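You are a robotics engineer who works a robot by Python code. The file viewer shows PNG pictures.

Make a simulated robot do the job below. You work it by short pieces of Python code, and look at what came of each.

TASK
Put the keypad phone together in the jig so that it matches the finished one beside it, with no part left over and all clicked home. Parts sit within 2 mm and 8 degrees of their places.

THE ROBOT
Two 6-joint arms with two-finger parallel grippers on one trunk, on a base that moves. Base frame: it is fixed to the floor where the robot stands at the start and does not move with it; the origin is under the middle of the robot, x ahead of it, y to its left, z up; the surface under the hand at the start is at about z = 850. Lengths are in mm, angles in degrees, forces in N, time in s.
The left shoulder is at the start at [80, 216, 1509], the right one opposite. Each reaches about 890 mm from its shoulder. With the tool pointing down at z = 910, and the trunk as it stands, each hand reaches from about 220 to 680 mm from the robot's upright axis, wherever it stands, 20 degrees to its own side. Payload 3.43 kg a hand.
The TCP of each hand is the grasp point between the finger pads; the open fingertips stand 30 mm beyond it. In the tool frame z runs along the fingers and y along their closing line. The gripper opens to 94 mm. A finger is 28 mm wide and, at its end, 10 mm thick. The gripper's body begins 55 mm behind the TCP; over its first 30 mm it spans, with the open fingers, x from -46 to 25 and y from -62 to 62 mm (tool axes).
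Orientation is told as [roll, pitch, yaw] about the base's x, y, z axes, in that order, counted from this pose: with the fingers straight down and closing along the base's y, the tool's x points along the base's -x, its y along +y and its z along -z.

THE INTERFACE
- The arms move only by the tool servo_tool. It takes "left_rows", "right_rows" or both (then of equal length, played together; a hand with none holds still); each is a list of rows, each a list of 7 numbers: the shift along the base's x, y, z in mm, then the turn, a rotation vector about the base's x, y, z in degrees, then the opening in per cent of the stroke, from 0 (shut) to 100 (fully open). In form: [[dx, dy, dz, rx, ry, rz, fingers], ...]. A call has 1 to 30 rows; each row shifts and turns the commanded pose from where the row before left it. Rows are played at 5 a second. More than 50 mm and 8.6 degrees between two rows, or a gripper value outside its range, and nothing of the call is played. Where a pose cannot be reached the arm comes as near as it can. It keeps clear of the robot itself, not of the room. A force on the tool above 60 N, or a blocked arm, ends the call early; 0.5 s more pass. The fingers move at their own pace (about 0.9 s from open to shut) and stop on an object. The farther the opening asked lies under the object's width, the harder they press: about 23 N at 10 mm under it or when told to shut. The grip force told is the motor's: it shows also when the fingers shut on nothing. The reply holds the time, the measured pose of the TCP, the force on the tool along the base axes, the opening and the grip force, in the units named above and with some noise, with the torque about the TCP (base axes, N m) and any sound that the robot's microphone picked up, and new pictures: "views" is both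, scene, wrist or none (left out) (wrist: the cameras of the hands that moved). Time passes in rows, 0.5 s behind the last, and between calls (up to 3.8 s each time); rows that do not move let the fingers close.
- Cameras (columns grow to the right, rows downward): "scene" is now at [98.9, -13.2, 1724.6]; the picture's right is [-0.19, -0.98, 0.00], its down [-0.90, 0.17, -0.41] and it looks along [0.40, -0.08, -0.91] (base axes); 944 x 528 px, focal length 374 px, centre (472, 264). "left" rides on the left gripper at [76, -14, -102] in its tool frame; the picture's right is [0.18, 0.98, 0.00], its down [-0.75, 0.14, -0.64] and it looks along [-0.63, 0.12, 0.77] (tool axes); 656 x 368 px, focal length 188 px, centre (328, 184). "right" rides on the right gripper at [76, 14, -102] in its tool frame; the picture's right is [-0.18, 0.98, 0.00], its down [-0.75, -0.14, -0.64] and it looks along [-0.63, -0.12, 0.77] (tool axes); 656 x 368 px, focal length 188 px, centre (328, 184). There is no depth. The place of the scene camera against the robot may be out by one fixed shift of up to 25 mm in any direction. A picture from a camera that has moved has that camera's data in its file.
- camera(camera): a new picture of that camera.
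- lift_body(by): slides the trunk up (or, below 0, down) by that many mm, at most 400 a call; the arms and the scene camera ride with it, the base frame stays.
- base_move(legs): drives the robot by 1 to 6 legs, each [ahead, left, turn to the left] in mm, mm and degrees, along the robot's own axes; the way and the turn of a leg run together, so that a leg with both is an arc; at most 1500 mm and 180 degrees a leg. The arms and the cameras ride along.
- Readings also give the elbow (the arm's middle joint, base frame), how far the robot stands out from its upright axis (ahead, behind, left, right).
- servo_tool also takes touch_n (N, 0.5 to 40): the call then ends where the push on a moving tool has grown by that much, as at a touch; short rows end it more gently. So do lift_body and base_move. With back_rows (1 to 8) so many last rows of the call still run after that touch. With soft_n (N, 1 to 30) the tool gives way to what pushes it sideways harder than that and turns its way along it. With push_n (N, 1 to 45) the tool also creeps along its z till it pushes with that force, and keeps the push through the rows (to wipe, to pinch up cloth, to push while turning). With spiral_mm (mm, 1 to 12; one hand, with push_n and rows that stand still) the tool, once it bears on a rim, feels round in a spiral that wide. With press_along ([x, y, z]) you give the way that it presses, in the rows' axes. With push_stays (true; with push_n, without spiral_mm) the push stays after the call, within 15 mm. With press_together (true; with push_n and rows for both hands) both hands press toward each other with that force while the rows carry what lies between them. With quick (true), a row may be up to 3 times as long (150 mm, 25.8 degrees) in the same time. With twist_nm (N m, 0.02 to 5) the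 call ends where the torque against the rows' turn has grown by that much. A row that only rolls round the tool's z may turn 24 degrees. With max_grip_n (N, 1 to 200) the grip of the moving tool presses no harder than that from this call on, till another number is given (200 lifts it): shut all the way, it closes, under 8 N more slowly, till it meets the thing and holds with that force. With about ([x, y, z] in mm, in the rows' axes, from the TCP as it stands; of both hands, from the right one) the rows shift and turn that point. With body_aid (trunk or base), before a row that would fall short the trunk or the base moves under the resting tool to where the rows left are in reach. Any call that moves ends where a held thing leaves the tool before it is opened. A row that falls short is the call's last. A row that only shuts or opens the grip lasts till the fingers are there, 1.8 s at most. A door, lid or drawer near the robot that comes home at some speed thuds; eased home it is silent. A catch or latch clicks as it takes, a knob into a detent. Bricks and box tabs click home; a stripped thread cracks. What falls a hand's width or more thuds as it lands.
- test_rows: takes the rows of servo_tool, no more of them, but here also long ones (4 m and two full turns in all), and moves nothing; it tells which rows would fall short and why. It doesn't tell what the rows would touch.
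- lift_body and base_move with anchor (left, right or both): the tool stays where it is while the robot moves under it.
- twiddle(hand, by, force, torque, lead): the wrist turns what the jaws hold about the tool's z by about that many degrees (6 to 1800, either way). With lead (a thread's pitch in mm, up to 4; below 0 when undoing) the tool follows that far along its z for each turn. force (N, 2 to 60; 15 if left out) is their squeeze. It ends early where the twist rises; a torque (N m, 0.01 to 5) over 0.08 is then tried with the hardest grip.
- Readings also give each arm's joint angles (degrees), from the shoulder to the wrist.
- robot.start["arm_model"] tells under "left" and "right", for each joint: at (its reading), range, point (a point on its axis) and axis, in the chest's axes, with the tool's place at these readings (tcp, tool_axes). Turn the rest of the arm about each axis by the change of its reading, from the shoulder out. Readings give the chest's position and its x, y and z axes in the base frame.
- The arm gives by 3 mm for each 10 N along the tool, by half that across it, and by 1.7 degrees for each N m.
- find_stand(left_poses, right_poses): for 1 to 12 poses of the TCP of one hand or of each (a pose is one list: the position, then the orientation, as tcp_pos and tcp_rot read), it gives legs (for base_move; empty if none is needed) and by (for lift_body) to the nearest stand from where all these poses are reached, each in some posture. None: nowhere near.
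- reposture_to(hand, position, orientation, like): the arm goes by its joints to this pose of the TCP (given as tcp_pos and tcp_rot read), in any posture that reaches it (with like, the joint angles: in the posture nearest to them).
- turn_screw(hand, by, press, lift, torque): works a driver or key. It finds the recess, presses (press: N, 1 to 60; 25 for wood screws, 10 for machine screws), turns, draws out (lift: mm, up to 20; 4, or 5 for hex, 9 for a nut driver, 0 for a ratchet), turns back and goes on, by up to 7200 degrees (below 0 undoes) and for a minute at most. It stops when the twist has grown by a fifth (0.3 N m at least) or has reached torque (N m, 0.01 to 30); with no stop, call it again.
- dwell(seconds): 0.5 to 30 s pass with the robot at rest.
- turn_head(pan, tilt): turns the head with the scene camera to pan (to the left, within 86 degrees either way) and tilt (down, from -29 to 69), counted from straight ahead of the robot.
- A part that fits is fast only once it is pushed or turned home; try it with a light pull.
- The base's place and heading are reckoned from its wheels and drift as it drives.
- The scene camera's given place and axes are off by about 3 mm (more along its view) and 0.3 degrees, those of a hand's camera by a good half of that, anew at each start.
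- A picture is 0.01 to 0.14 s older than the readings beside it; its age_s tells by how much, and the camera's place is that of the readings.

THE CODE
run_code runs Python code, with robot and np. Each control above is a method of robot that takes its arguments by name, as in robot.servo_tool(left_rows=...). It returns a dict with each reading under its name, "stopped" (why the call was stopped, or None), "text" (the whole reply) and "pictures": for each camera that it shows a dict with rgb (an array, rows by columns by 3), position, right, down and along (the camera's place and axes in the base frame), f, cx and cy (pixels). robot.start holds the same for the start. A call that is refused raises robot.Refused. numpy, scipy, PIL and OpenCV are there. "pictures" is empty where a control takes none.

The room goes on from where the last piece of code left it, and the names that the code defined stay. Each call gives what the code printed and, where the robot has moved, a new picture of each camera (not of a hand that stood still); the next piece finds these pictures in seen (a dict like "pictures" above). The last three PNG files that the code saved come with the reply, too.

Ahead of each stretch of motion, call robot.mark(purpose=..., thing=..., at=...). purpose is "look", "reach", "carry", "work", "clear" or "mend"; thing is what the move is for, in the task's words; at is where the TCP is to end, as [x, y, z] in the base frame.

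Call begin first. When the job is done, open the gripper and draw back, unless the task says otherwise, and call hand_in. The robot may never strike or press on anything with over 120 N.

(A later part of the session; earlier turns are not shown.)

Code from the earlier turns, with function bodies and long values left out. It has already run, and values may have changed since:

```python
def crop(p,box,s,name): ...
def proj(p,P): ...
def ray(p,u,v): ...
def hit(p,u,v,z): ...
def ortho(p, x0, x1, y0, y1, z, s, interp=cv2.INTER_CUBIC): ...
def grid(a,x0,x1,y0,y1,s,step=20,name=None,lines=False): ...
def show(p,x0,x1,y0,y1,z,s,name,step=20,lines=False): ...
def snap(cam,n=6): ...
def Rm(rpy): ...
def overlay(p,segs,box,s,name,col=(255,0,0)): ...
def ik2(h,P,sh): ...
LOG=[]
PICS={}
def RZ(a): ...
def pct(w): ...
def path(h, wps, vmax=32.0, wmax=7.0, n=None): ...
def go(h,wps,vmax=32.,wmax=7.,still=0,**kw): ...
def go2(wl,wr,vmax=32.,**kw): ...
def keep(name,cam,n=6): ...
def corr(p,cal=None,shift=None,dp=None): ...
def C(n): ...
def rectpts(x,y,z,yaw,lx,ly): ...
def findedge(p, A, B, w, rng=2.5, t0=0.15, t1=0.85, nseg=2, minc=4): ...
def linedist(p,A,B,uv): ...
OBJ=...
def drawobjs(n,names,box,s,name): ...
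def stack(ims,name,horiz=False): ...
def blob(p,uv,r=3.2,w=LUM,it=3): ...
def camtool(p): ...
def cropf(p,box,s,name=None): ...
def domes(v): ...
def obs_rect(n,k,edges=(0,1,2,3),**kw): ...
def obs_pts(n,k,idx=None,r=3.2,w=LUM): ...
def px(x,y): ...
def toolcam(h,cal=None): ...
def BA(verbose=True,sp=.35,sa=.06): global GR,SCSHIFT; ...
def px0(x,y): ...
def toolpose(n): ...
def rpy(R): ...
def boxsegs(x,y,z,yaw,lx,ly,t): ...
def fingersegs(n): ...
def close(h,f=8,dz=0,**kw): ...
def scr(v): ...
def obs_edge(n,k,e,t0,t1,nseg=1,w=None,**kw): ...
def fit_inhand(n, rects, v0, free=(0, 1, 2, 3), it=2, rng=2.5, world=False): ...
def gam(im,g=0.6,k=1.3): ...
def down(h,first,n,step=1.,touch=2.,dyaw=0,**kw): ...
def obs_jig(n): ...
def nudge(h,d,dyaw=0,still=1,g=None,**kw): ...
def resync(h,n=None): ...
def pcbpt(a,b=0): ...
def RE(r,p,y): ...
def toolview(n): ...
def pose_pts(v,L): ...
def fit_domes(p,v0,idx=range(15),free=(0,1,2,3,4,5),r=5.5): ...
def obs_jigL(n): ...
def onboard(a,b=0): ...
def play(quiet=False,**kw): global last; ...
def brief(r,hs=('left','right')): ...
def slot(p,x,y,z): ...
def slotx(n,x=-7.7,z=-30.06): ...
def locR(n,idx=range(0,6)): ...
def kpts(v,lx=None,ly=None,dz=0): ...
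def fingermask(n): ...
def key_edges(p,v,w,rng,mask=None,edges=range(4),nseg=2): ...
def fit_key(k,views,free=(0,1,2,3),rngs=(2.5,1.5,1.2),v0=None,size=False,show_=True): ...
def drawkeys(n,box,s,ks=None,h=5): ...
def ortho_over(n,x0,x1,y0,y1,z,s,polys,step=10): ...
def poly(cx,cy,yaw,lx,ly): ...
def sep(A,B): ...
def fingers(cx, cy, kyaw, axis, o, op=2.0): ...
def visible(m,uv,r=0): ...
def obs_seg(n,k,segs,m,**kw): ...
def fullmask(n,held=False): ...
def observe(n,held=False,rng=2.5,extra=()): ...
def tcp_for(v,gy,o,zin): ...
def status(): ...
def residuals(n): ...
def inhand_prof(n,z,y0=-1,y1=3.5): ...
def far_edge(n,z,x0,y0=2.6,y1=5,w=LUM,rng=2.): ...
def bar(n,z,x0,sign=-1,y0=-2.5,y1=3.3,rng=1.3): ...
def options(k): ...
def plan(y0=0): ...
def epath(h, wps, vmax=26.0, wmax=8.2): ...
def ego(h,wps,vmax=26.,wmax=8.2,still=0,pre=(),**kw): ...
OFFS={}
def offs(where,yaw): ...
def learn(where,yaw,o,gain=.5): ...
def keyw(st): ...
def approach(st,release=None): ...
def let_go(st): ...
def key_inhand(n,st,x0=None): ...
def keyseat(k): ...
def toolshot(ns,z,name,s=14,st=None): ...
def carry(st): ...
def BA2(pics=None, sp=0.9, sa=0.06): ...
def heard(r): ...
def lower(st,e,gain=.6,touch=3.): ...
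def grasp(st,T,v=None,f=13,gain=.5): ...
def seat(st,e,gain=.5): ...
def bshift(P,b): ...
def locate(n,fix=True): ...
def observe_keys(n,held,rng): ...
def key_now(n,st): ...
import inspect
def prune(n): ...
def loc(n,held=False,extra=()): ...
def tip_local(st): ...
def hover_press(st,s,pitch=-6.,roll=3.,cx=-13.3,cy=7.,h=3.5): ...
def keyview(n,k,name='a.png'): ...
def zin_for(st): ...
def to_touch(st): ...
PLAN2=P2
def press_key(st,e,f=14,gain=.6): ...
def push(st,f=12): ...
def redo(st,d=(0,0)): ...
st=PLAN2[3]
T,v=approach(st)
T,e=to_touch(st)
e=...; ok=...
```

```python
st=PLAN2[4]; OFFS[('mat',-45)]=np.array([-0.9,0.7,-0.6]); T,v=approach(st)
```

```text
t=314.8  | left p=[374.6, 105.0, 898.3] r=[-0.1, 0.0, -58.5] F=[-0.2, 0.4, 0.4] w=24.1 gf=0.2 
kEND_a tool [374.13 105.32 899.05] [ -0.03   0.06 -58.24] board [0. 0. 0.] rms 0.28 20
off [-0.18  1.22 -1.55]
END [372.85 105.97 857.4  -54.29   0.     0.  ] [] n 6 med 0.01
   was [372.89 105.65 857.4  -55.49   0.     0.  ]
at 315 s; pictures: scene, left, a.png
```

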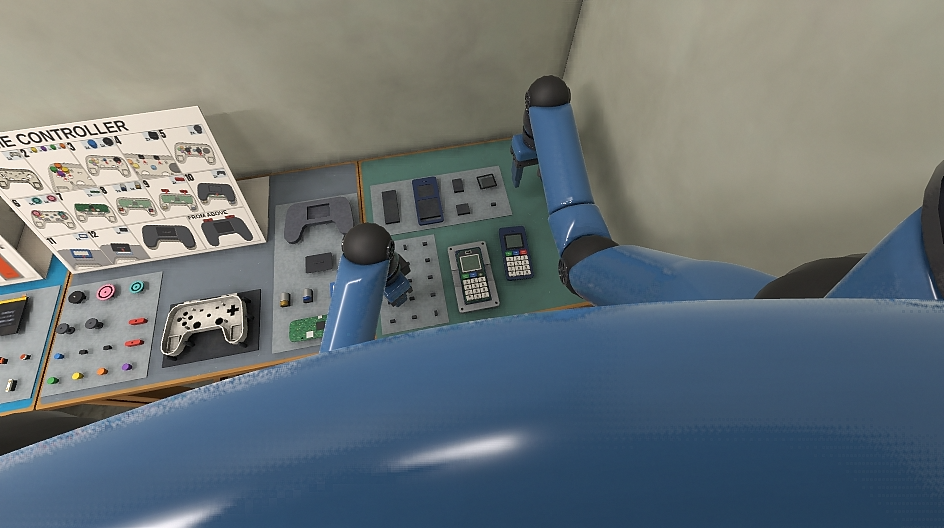

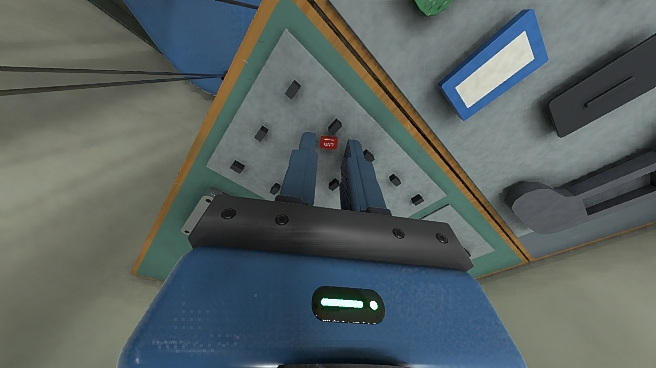

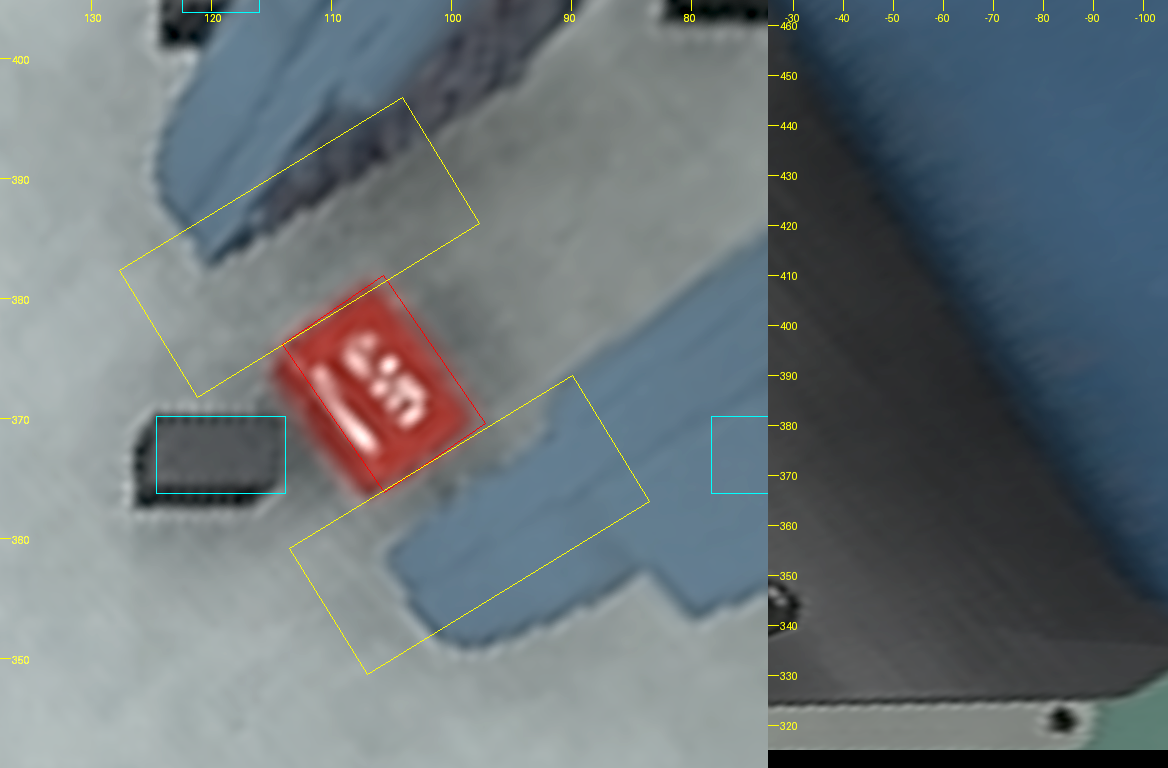

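```python
st['o']=2.3; st['gy']=-56.5
ok=grasp(st,T,v,gain=.6); print(ok,st)
```

```text
t=316.6  | left p=[373.7, 104.8, 887.3] r=[0.0, 0.2, -56.6] F=[0.9, -0.3, -0.1] w=19.1 gf=0.0 
kEND_b tool [374.27 104.62 887.41] [ -0.1    0.09 -56.49] board [0. 0. 0.] rms 0.21 18
want [374.13 103.94 888.  ] off [-0.33  1.68 -1.76]
t=317.9  | left p=[374.7, 104.7, 887.4] r=[0.0, 0.2, -56.6] F=[-0.4, -0.6, 1.8] w=14.4 gf=11.4 
kEND_c tool [374.76 104.51 888.29] [ -0.11   0.21 -56.5 ] board [0. 0. 0.] rms 0.25 18
in hand by world [ -2.06  -0.78 -30.9 ] by edge -1.93 w 14.4
True {'k': 'END', 'gy': -56.5, 'py': 0, 'o': 2.3, 'axis': 0, 'dy': -3, 'clr': 2.8, 'drop': True, 'zin': -30.898508366586896, 'xin': -1.993089724291767}
at 318 s; pictures: scene, left, b.png
```

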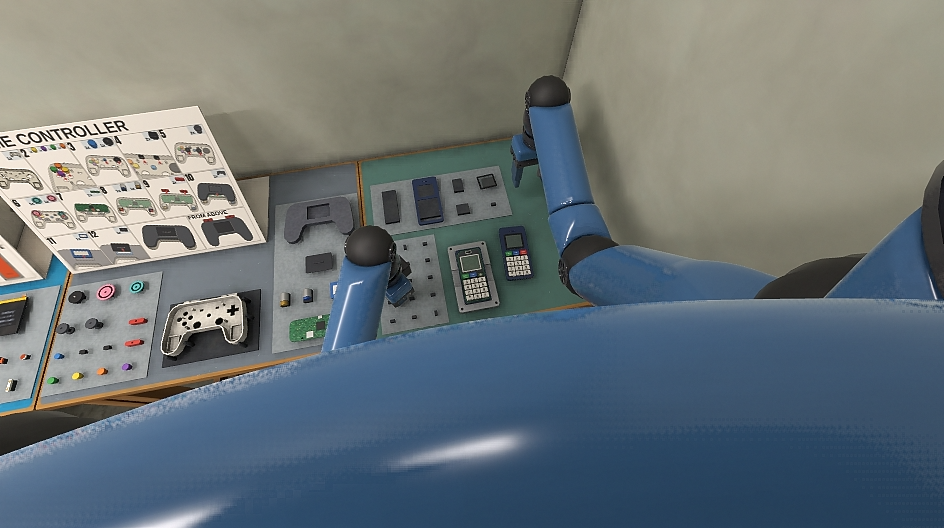

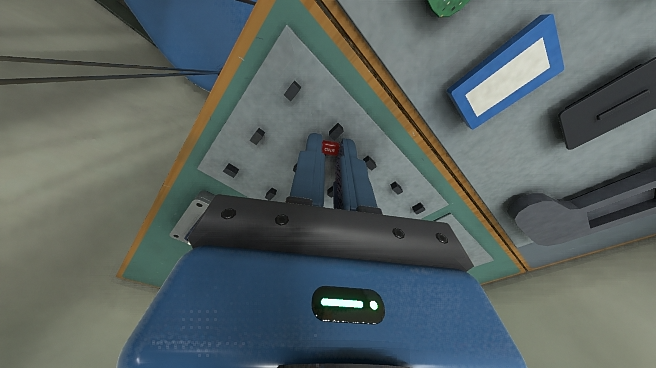

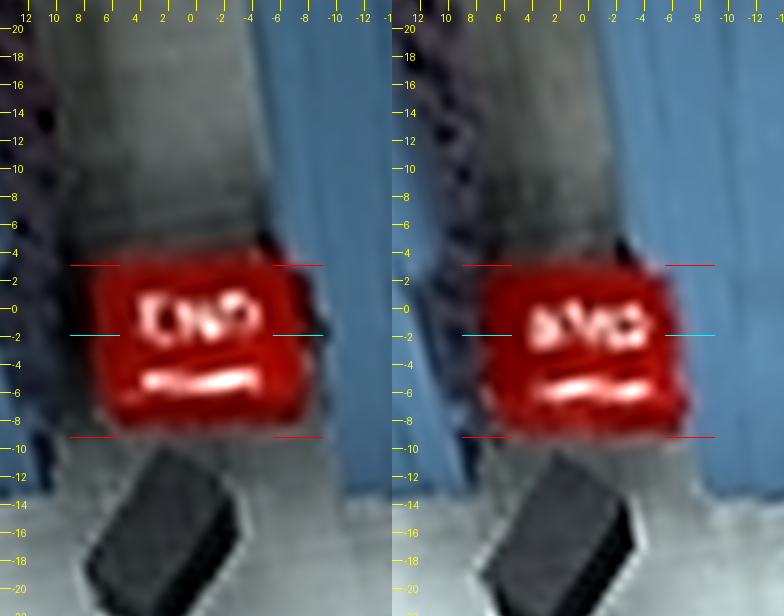

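```python
T,e=to_touch(st); keyview('kEND_e','END','b.png')
```

```text
t=320.8  | left p=[392.6, -81.5, 910.4] r=[-0.1, 0.1, 0.2] F=[0.0, 0.8, 0.7] w=14.4 gf=11.5 
kEND_d tool [391.79 -81.11 910.25] [-0.12  0.08  0.28] board [-0.2   0.37 -0.36] rms 0.37 62
key [389.76 -81.18 879.35] to seat [-0.22 -0.32 -7.52] off [-0.86  1.57 -0.89]
t=323.1 stopped in row 9 (left hand): the force on the tool changed by as much | left p=[391.5, -84.0, 904.9] r=[-0.1, 0.1, 0.2] F=[-1.0, 0.9, 1.0] w=14.4 gf=11.5 
kEND_e tool [391.23 -81.84 904.19] [-0.09  0.09  0.24] board [-0.2   0.2  -0.17] rms 0.38 68
key [389.19 -81.9  873.29] to seat [ 0.41  0.21 -1.45] off [-1.29  1.04 -0.71]
at 323 s; pictures: scene, left, a.png, b.png
```

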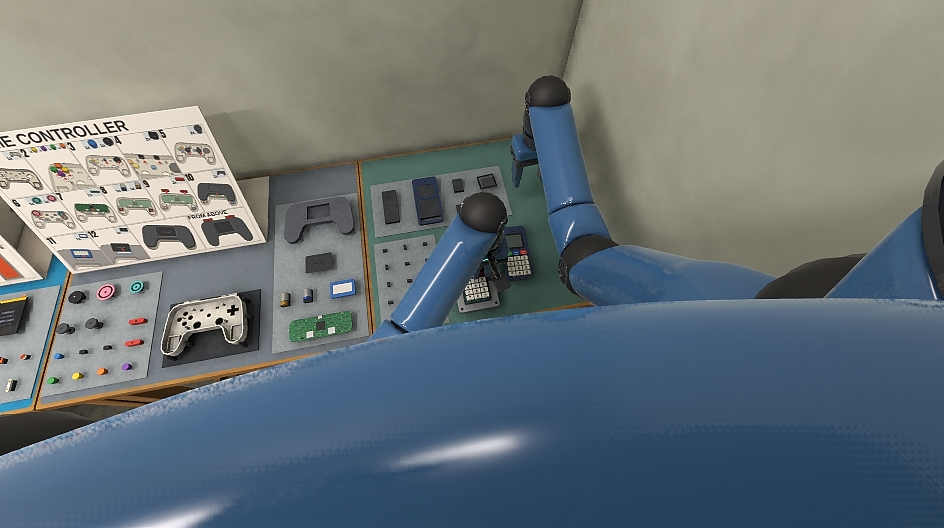

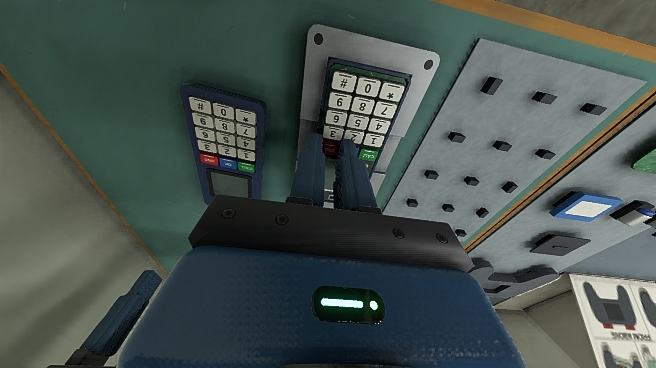

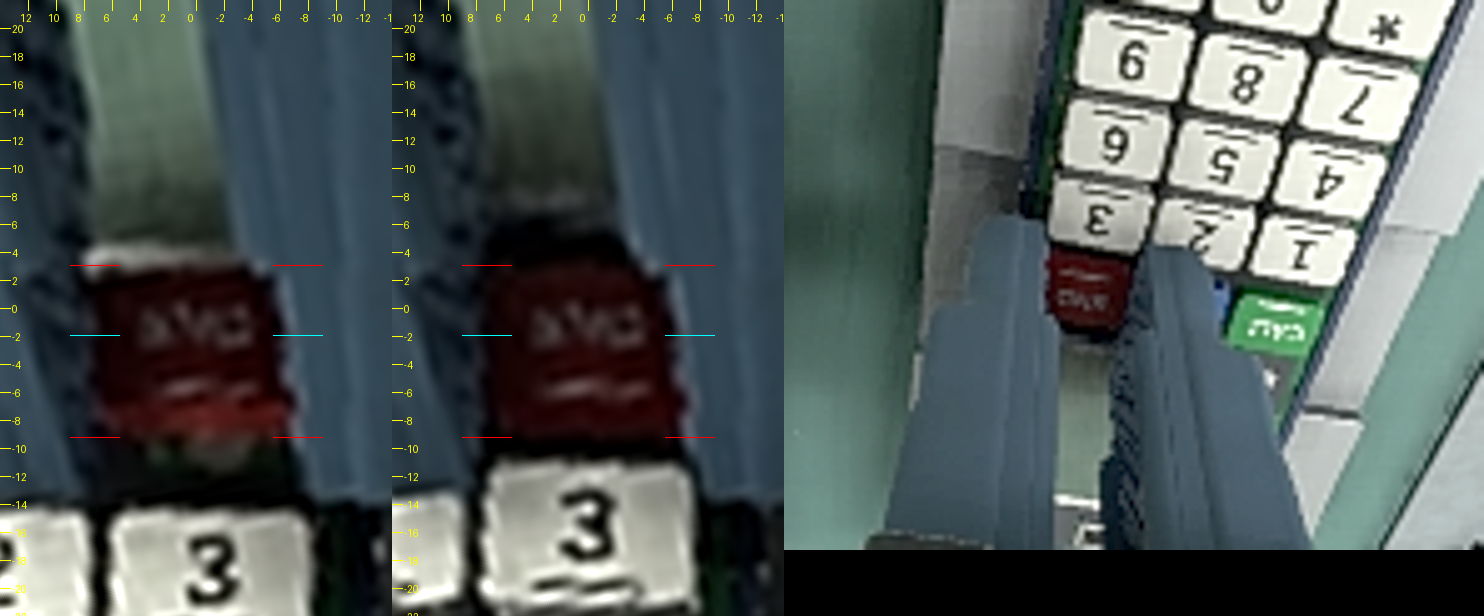

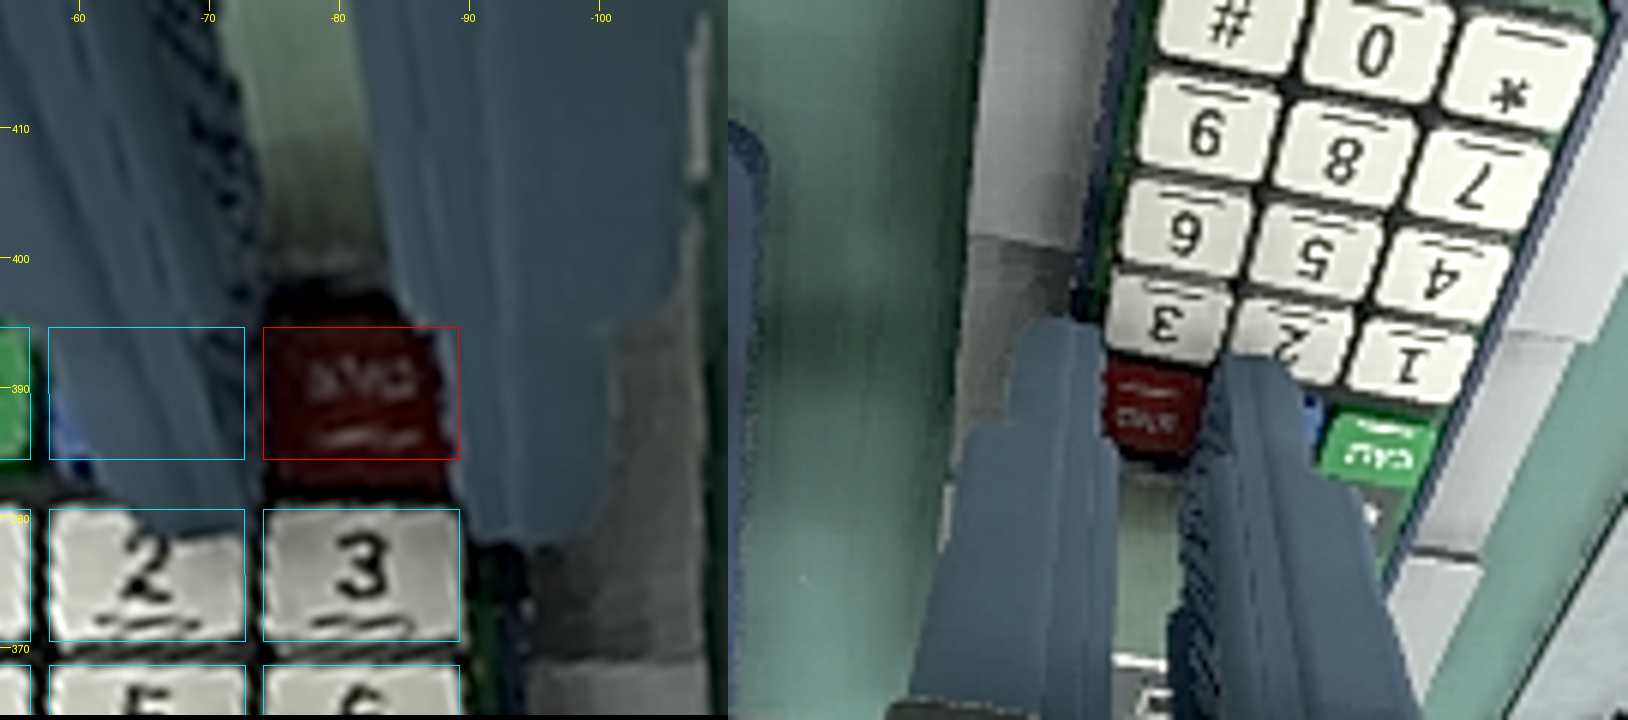

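```python
e=hover_press(st,-1,0,3,cx=-8,cy=7.,h=3)
if np.abs(e[:2]).max()<2 and -6.5<e[2]<-2: ok,e=press_key(st,e,gain=.4)
```

```text
t=325.9  | left p=[398.1, -67.9, 908.9] r=[3.0, 0.1, 0.2] F=[-0.4, -0.4, -0.5] w=18.6 gf=0.1 
kEND_g tool [398.15 -67.16 909.04] [3.03 0.01 0.27] board [ 0.03  0.   -0.09] rms 0.37 53
tip to key [-0.37 -0.11 -4.18] off [-0.39  0.81 -0.42]
t=329.1 stopped in row 13 (left hand): the force on the tool changed by as muc | left p=[398.4, -67.5, 904.6] r=[2.5, 0.0, 0.3] F=[0.6, 0.1, 3.0] w=18.6 gf=0.1 HEARD: SNAP
kEND_h tool [397.97 -67.43 904.48] [ 2.56 -0.03  0.24] board [ 0.13  0.41 -0.18] rms 0.39 66
snap True tip to key [-0.13  0.83  0.26]
at 329 s; pictures: scene, left, a.png
```

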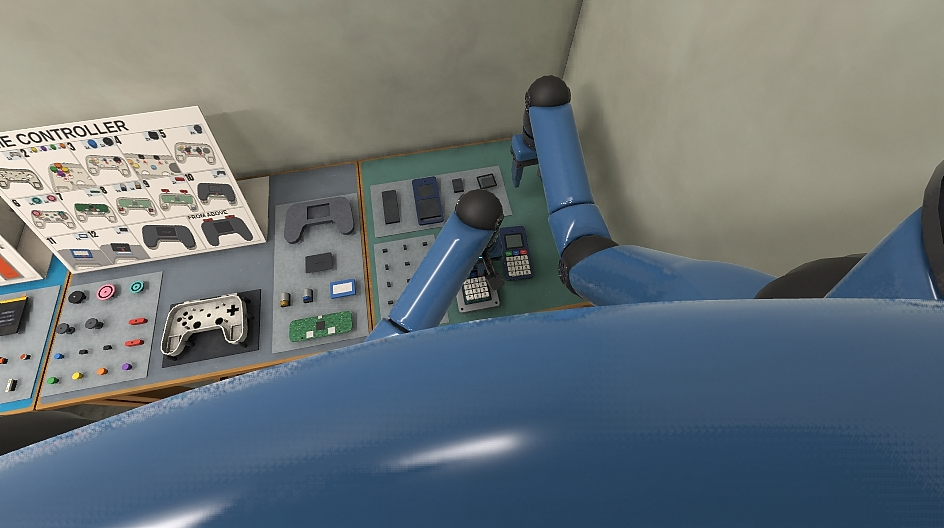

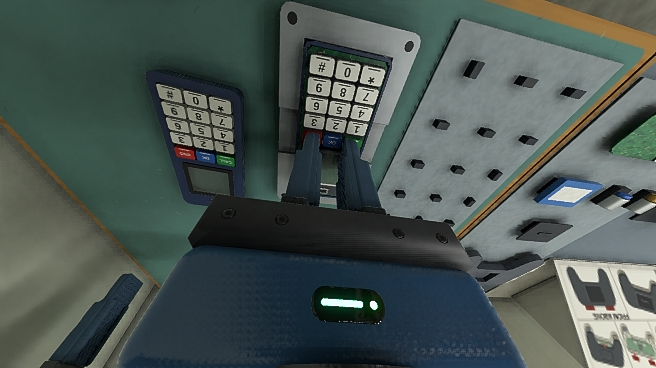

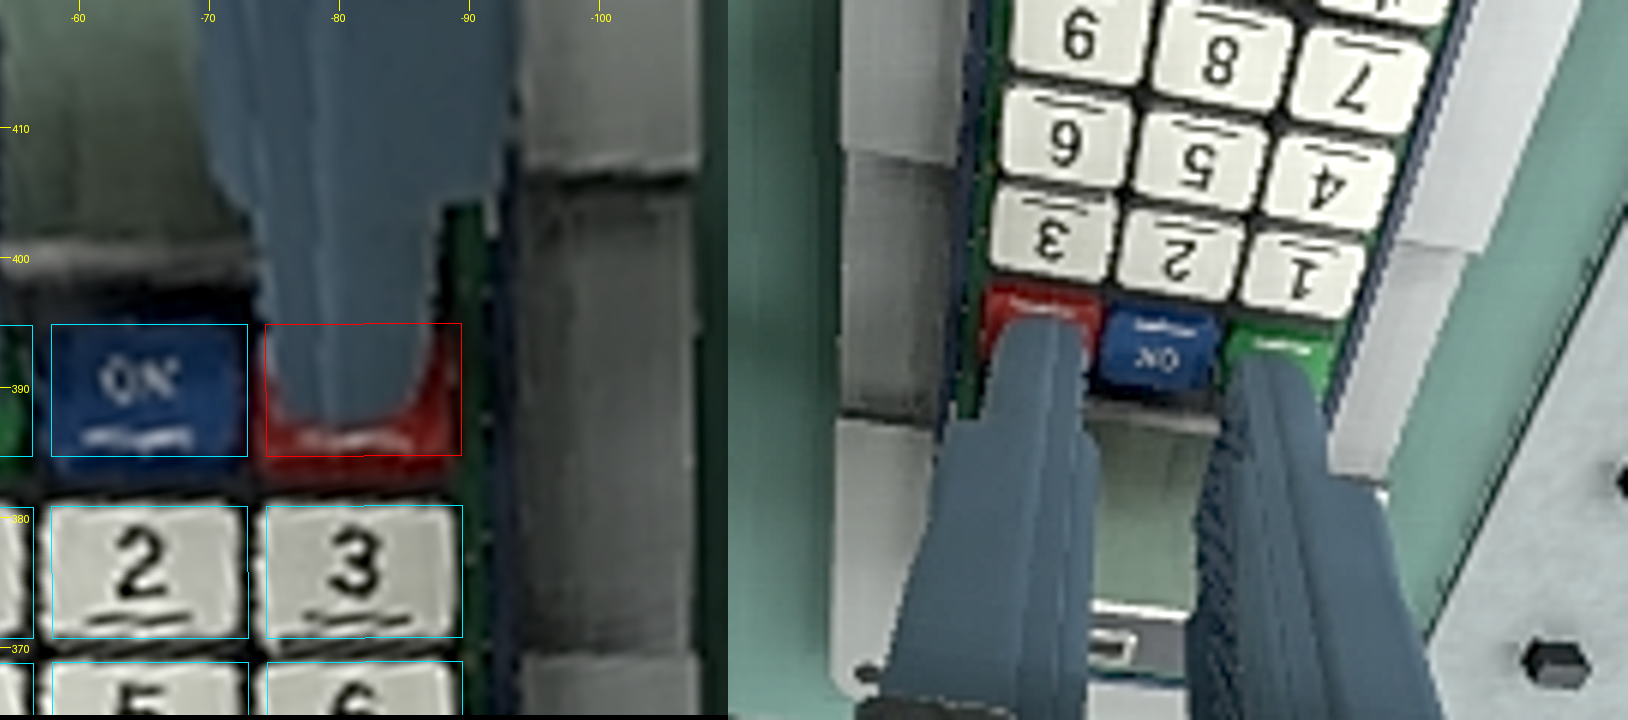

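```python
print(list(PICS.keys()))
for i,(kw,r) in enumerate(LOG):
    h=[l for l in r['text'].split('\n') if 'heard' in l.lower()]
    if h or i<22:
        hs=[x for x in ('left','right') if kw.get(x+'_rows')]
        print(i,{k:v for k,v in kw.items() if 'rows' not in k},hs,np.round(r[hs[0]+'_tcp_pos'],1),np.round(r[hs[0]+'_force'],1),r[hs[0]+'_gripper_width'],(r['stopped'] or '')[:25],[x[-60:] for x in h])
print(OBJ.keys(), {k:np.round(v['v'],2) for k,v in OBJ.items()})
```

```text
['l0', 'r0', 'sc0', 'r1', 'l1', 'sc1', 'r2', 'r3', 'r4', 'sc2', 'r5', 'r6', 'r7', 'r8', 'r9', 'r10', 'r11', 'r12', 'l2', 'sc3', 'l3', 'l4', 'l5', 'l6', 'l7', 'l8', 'l9', 'l10', 'l11', 'l12', 'l13', 'l14', 'r13', 'sc4', 'r14', 'r15', 'r16', 'r17', 'r18', 'r19', 'r20', 'r21', 'r22', 'r23', 'r24', 'r25', 'r26', 'r27', 'sc5', 'k9a', 'sc6', 'k9b', 'k9c', 'k9d', 'k9e', 'k9f', 'k5_a', 'k5_b', 'k5_c', 'k5_d', 'k5_e', 'k4_a', 'k4_b', 'k4_c', 'k4_d', 'k4_e', 'k3_a', 'k3_b', 'k3_c', 'k3_d', 'k3_e', 'kOK_a', 'kOK_b', 'kOK_c', 'kOK_d', 'kOK_e', 'k7_a', 'k7_b', 'k7_c', 'k7_d', 'k7_e', 'k#_a', 'k#_b', 'k#_c', 'k#_d', 'k#_e', 'k#_g', 'k#_h', 'kCALL_a', 'kCALL_b', 'kCALL_c', 'kCALL_d', 'kCALL_e', 'k8_a', 'k8_b', 'k8_c', 'k8_d', 'k8_e', 'k8_g', 'k8_h', 'k1_a', 'k1_b', 'k1_c', 'k1_d', 'k1_e', 'k1_g', 'k1_h', 'k2_a', 'k2_b', 'k2_c', 'k2_d', 'k2_e', 'k2_g', 'k2_h', 'k*_a', 'k*_b', 'k*_c', 'k*_d', 'k*_e', 'k0_a', 'k0_b', 'k0_c', 'k0_d', 'k0_e', 'k0_g', 'k0_h', 'k6_a', 'k6_b', 'k6_c', 'k6_d', 'k6_e', 'k6_g', 'k6_h', 'kEND_a', 'kEND_b', 'kEND_c', 'kEND_d', 'kEND_e', 'kEND_g', 'kEND_h']
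0 {} ['right'] [630.5 -75.6 934.8] [-0.3  0.5  0.2] 51.7  []
1 {} ['right'] [636.  -72.6 890.8] [-0.1  0.3 -0.6] 43.1  []
2 {'max_grip_n': 8} ['right'] [636.1 -72.6 889.7] [ 1.  -0.4 -0.5] 33.5  []
3 {} ['right'] [388.5 -68.4 935.2] [-0.1 -0.3 -0.2] 33.5  []
4 {} ['right'] [384.6 -66.2 901.1] [-0.2 -0.1 -0.4] 33.5  []
5 {'touch_n': 2.0} ['right'] [385.7 -65.4 898.5] [-1.1 -0.1  1.2] 33.5 stopped in row 3 (right h []
6 {} ['right'] [385.8 -66.  899.5] [ 0.8 -0.4 -0.6] 33.3  []
7 {} ['right'] [382.9 -66.1 897.7] [0.3 0.5 0.2] 33.3  []
8 {} ['right'] [382.8 -65.  899.5] [ 0.8  0.4 -0.4] 40.5  []
9 {'touch_n': 14} ['right'] [384.2 -65.4 894.7] [-0.4 -0.2  1. ] 0.0 stopped in row 10 (right  []
10 {'push_n': 30} ['right'] [383.7 -65.4 894.6] [-2.6 -3.9 30.6] 0.0  []
11 {} ['right'] [ 522.4 -232.2  938.4] [-0.4  0.6  0.1] 49.9  []
12 {} ['left'] [624.1  91.7 924.1] [0.  0.3 0.1] 75.2  []
13 {} ['left'] [620.9  92.6 889.8] [0.3 0.1 0.1] 63.2  []
14 {'max_grip_n': 10} ['left'] [620.9  92.7 890.1] [-0.1  0.6  0.6] 52.6  []
15 {} ['left'] [400.5  -3.4 929.1] [ 0.6  0.4 -0.5] 52.6  []
16 {} ['left'] [393.8 -65.1 904.1] [ 0.4 -0.4  0.1] 52.6  []
17 {'touch_n': 2.5} ['left'] [393.7 -64.2 899.6] [-0.4  0.   1. ] 52.6 stopped in row 8 (left ha []
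18 {'touch_n': 2.5} ['left'] [393.2 -65.9 899.2] [ 0.7 -0.3  0.1] 52.6 stopped in row 8 (left ha []
19 {} ['left'] [393.2 -65.9 899.2] [-1.4  0.2  1.7] 52.6  []
20 {} ['left'] [391.6 -64.  899. ] [ 0.6 -0.8  0.2] 52.6  []
21 {} ['left'] [391.9 -64.  898.6] [ 0.1  0.  -0.4] 52.6  []
25 {} ['left'] [391.2 -64.9 898.9] [ 2.3 -1.2  3.4] 0.0  ['heard: snap']
34 {'touch_n': 12} ['right'] [420.1 -65.5 901.5] [0.8 0.3 0.9] 0.0 stopped in row 10 (right  ['heard: snap']
42 {'touch_n': 12} ['right'] [455.1 -65.2 901.2] [-0.9 -0.1  1.2] 0.0 stopped in row 10 (right  ['heard: snap']
49 {'touch_n': 10, 'max_grip_n': 16} ['left'] [356.3 -82.8 899.8] [ 0.5 -0.1  3.1] 14.2 stopped in row 8 (left ha ['heard: snap']
56 {'touch_n': 9} ['left'] [372.7 -67.4 900.1] [-0.8  0.3  1.6] 14.5 stopped in row 7 (left ha ['heard: snap']
63 {'touch_n': 9} ['left'] [362.9 -43.1 900.9] [0.5 1.4 1.7] 9.2 stopped in row 6 (left ha ['heard: snap']
70 {'touch_n': 9} ['left'] [386.5 -82.5 900.5] [-0.3  0.6  2.6] 14.4 stopped in row 7 (left ha ['heard: snap']
77 {'touch_n': 9} ['left'] [398.5 -64.7 901.5] [-0.1  0.6  1.8] 14.4 stopped in row 6 (left ha ['heard: snap']
84 {'touch_n': 9} ['left'] [341.6 -48.2 899.8] [-0.9  1.2  3. ] 14.1 stopped in row 7 (left ha ['heard: snap']
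92 {'touch_n': 9} ['left'] [329.  -81.6 904.6] [ 0.6 -1.1  2.4] 12.8 stopped in row 10 (left h ['heard: snap']
98 {'touch_n': 9} ['left'] [388.8 -41.1 900.2] [0.  0.1 2.6] 9.2 stopped in row 7 (left ha ['heard: snap']
106 {'touch_n': 9} ['left'] [340.7 -75.2 906.8] [-0.6  0.6  0.8] 13.1 stopped in row 12 (left h ['heard: snap']
113 {'touch_n': 9} ['left'] [387.4 -42.4 903.3] [-0.6  0.8  1.8] 13.4 stopped in row 11 (left h ['heard: snap']
121 {'touch_n': 14} ['left'] [366.3 -50.3 905.1] [0.4 0.4 4.3] 18.2 stopped in row 9 (left ha ['heard: snap']
127 {'touch_n': 12} ['left'] [330.5 -49.3 899.1] [-0.7  1.9 10.9] 14.1  ['heard: snap']
137 {'touch_n': 14} ['left'] [349.3 -51.  905.9] [0.4 0.3 2.4] 18.2 stopped in row 13 (left h ['heard: snap']
144 {'touch_n': 14} ['left'] [354.9 -68.5 905.4] [-0.8  1.1  2.6] 18.2 stopped in row 14 (left h ['heard: snap']
151 {'touch_n': 14} ['left'] [398.4 -67.5 904.6] [0.6 0.1 3. ] 18.6 stopped in row 13 (left h ['heard: snap']
dict_keys(['disp', 'bs1', 'bs2', 'mat', 'jig', 'rec', 'board', 'frame', 'dpock', 'epock', 'bj1', 'bj2', 'dspj', 'kmat']) {'disp': array([571.16, -75.6 , 862.59,  -1.43,  33.62,  37.54]), 'bs1': array([652.15, -73.68, 863.61,  -3.58,  11.21,  30.78]), 'bs2': array([620.09, -71.72, 863.73,  -3.63,  11.32,  30.87]), 'mat': array([608.22, -25.19, 850.8 ,  -0.02, 151.09, 331.21]), 'jig': array([392.67, -65.18, 862.49,  -0.08, 157.9 ,  87.78]), 'rec': array([384.33, -65.25, 861.85,   0.03,  51.44,  35.25]), 'board': array([619.66,  92.83, 861.32,   2.08, 121.99,  54.51]), 'frame': array([620.36,  92.86, 861.74,   2.06, 117.99,  48.96]), 'dpock': array([647.64,  93.69, 861.92,   2.14,  38.06,  41.79]), 'epock': array([674.53,  94.75, 861.97,   2.14,   6.44,  14.36]), 'bj1': array([398.04, -65.44, 865.51,   0.23,  11.47,  30.74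]), 'bj2': array([366.32, -65.59, 865.29,   0.14,  11.56,  30.96]), 'dspj': array([419.8 , -65.22, 869.32,   0.04,  33.88,  38.01]), 'kmat': array([408.95,  74.06, 850.87,  -0.08, 215.41, 141.54])}
at 329 s; pictures: none, as the robot has not moved
```

```python
ims=[]
for n,box,z in (('r1',(600,672,-100,-45),863.6),('r2',(600,672,-100,-45),863.6)):
    ims.append(gam(show(C(n),*box,z,9,None,10),.55,1.2))
stack(ims,'a.png',True)
ims=[]
for n in ('sc0','r0','l0','r10','r11','r12'):
    try: ims.append(gam(show(C(n),325,462,-98,-32,862,5,None,10),.55,1.2))
    except Exception as ex: print(n,ex)
stack(ims,'b.png',True)
for n in PICS:
    if n[0] in 'rl' and n[1:].isdigit() and int(n[1:])<15: print(n,np.round(PICS[n]['read'][PICS[n]['cam']+'_tcp_pos'],1) if PICS[n].get('read') else '')
```

```text
l0 [ 605.8  199.3 1072.1]
r0 [ 542.7 -265.  1073.1]
r1 [630.5 -75.6 934.8]
l1 [606.4 201.1 988.1]
r2 [636.  -72.6 890.8]
r3 [636.1 -72.6 889.7]
r4 [388.5 -68.4 935.2]
r5 [384.6 -66.2 901.1]
r6 [385.7 -65.4 898.5]
r7 [383.8 -66.2 898.4]
r8 [385.8 -66.  899.5]
r9 [382.9 -66.1 897.7]
r10 [382.8 -65.  899.5]
r11 [384.2 -65.4 894.7]
r12 [383.7 -65.4 894.6]
l2 [624.1  91.7 924.1]
l3 [620.9  92.6 889.8]
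l4 [620.9  92.7 890.1]
l5 [400.5  -3.4 929.1]
l6 [393.8 -65.1 904.1]
l7 [393.7 -64.2 899.6]
l8 [393.2 -65.9 899.2]
l9 [391.9 -64.  898.6]
l10 [393.2 -64.5 900.3]
l11 [393.1 -65.6 901.3]
l12 [392.7 -65.7 901.1]
l13 [391.2 -64.9 898.9]
l14 [351.3 106.4 913.2]
r13 [567.4 -77.7 919.2]
r14 [572.1 -75.2 892.1]
at 329 s; pictures: a.png, b.png
```

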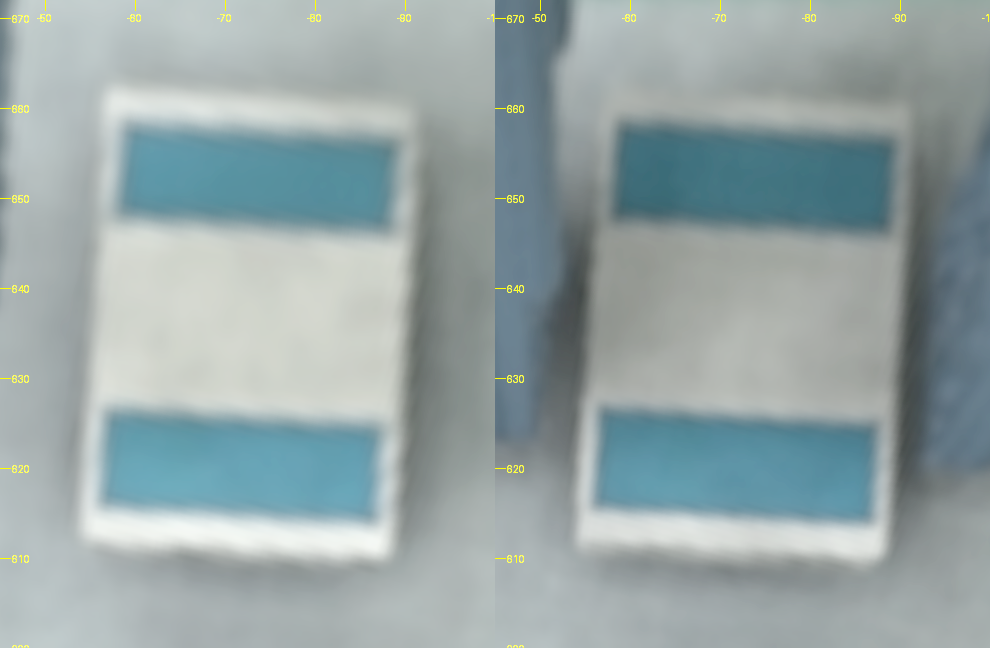

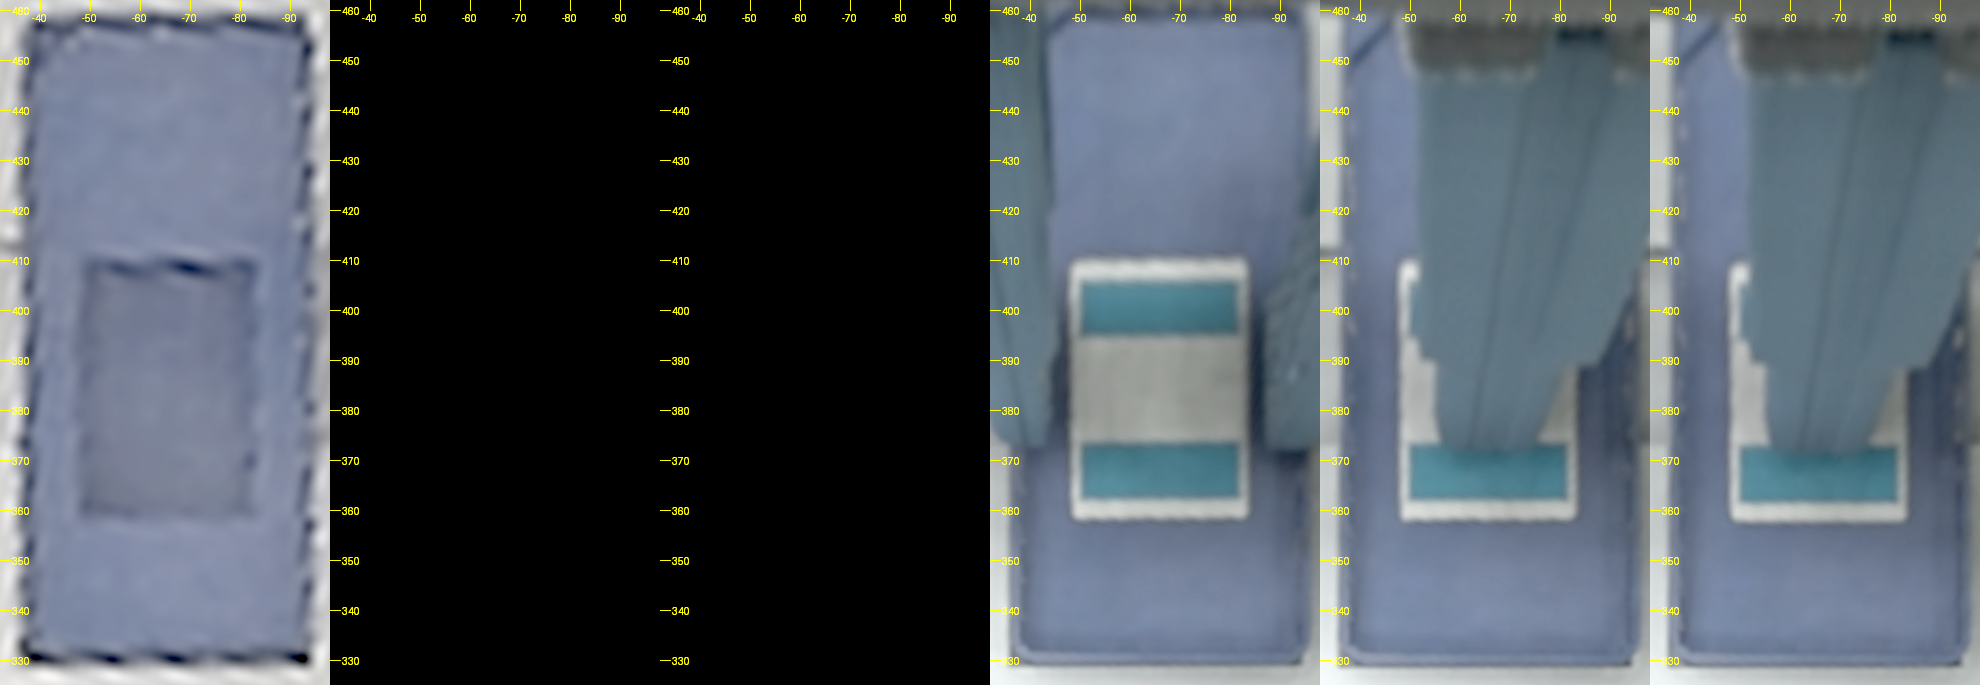

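```python
ims=[]
for n in ('l1','l2','r1','r13','k2_a'):
    ims.append(gam(show(C(n),530,690,-36,44,861,5,None,10),.55,1.2))
stack(ims,'a.png',True)
ims=[]
for n in ('l3','kCALL_d','k1_d','k1_a','k8_d'):
    ims.append(gam(show(C(n),530,690,-36,44,861,5,None,10),.55,1.2))
stack(ims,'b.png',True)
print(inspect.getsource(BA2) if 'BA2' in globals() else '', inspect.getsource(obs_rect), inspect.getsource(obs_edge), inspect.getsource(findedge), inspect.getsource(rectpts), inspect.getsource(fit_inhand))
```

```text
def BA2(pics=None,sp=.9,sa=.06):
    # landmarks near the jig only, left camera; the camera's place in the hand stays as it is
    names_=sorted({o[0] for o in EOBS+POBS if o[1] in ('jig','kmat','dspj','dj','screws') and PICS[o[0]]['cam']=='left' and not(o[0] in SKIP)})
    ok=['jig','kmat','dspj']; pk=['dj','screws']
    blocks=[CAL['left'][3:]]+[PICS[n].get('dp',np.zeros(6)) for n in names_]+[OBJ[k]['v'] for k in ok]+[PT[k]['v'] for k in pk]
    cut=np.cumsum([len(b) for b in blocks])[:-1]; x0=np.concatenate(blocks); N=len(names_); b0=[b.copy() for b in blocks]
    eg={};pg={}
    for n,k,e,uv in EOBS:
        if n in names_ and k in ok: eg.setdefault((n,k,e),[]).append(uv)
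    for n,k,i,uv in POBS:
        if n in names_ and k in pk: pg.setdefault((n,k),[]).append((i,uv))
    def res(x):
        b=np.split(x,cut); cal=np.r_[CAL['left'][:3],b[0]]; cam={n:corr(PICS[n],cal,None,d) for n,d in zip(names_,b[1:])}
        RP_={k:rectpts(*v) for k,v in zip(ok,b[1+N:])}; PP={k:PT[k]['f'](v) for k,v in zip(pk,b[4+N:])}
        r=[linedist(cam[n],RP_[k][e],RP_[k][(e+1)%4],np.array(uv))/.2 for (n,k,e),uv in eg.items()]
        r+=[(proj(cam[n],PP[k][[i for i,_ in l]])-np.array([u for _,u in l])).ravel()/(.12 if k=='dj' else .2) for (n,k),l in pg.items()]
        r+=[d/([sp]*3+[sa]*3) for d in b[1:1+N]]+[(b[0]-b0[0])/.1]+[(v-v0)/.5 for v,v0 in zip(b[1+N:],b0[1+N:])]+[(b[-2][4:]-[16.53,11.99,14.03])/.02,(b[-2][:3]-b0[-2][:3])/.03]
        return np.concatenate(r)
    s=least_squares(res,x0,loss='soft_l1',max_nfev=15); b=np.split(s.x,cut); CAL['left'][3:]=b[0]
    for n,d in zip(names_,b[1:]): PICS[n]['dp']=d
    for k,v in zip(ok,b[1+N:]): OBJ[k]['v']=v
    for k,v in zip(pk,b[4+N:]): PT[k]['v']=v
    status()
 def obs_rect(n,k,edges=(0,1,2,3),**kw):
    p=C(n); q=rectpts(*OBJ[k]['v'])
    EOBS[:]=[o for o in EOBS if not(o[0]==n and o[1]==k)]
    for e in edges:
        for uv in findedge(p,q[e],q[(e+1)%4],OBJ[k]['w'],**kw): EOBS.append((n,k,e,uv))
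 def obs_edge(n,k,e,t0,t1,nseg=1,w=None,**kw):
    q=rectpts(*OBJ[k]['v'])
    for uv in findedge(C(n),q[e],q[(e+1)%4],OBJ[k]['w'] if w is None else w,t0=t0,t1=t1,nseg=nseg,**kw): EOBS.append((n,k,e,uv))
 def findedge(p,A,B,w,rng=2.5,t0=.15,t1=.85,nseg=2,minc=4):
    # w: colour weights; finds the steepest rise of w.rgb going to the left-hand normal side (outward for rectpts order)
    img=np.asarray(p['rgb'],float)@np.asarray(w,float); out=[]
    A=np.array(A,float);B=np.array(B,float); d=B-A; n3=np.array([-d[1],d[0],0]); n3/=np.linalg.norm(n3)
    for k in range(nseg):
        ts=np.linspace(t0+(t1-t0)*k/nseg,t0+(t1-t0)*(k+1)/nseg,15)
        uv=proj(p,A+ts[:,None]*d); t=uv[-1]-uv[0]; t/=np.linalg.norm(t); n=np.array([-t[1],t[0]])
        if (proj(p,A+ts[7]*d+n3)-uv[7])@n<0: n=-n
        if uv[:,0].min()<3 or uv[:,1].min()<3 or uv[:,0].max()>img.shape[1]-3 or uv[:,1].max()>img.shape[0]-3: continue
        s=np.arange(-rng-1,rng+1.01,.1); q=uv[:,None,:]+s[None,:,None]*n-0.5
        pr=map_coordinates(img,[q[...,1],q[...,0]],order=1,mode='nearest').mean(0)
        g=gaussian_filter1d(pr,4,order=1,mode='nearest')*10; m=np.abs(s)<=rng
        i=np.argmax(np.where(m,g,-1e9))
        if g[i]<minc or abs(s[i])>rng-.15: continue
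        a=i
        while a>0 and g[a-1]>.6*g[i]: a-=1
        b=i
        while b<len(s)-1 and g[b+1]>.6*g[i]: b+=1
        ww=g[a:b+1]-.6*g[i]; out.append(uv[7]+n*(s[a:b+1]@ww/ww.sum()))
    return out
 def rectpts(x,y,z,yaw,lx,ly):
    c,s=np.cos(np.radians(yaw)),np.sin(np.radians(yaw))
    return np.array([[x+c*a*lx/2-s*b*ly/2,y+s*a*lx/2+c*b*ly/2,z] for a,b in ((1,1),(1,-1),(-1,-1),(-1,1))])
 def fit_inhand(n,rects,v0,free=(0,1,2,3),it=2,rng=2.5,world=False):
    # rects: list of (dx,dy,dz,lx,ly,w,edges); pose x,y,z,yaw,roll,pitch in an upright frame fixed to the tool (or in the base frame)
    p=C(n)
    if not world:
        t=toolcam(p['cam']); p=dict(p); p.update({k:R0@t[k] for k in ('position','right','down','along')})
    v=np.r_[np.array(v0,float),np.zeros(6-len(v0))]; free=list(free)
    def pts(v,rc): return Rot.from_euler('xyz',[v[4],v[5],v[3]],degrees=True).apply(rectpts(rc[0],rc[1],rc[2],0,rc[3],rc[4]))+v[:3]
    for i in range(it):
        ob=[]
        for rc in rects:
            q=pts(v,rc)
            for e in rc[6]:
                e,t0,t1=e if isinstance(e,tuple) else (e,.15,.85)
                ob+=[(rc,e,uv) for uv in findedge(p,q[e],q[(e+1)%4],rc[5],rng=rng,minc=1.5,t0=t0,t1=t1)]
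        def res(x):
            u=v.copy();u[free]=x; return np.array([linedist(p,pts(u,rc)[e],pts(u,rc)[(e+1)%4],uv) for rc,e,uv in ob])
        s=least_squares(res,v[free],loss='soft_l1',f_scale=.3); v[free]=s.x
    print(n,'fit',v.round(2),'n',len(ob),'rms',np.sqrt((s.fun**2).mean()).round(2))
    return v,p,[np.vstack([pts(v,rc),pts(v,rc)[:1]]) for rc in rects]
at 329 s; pictures: a.png, b.png
```

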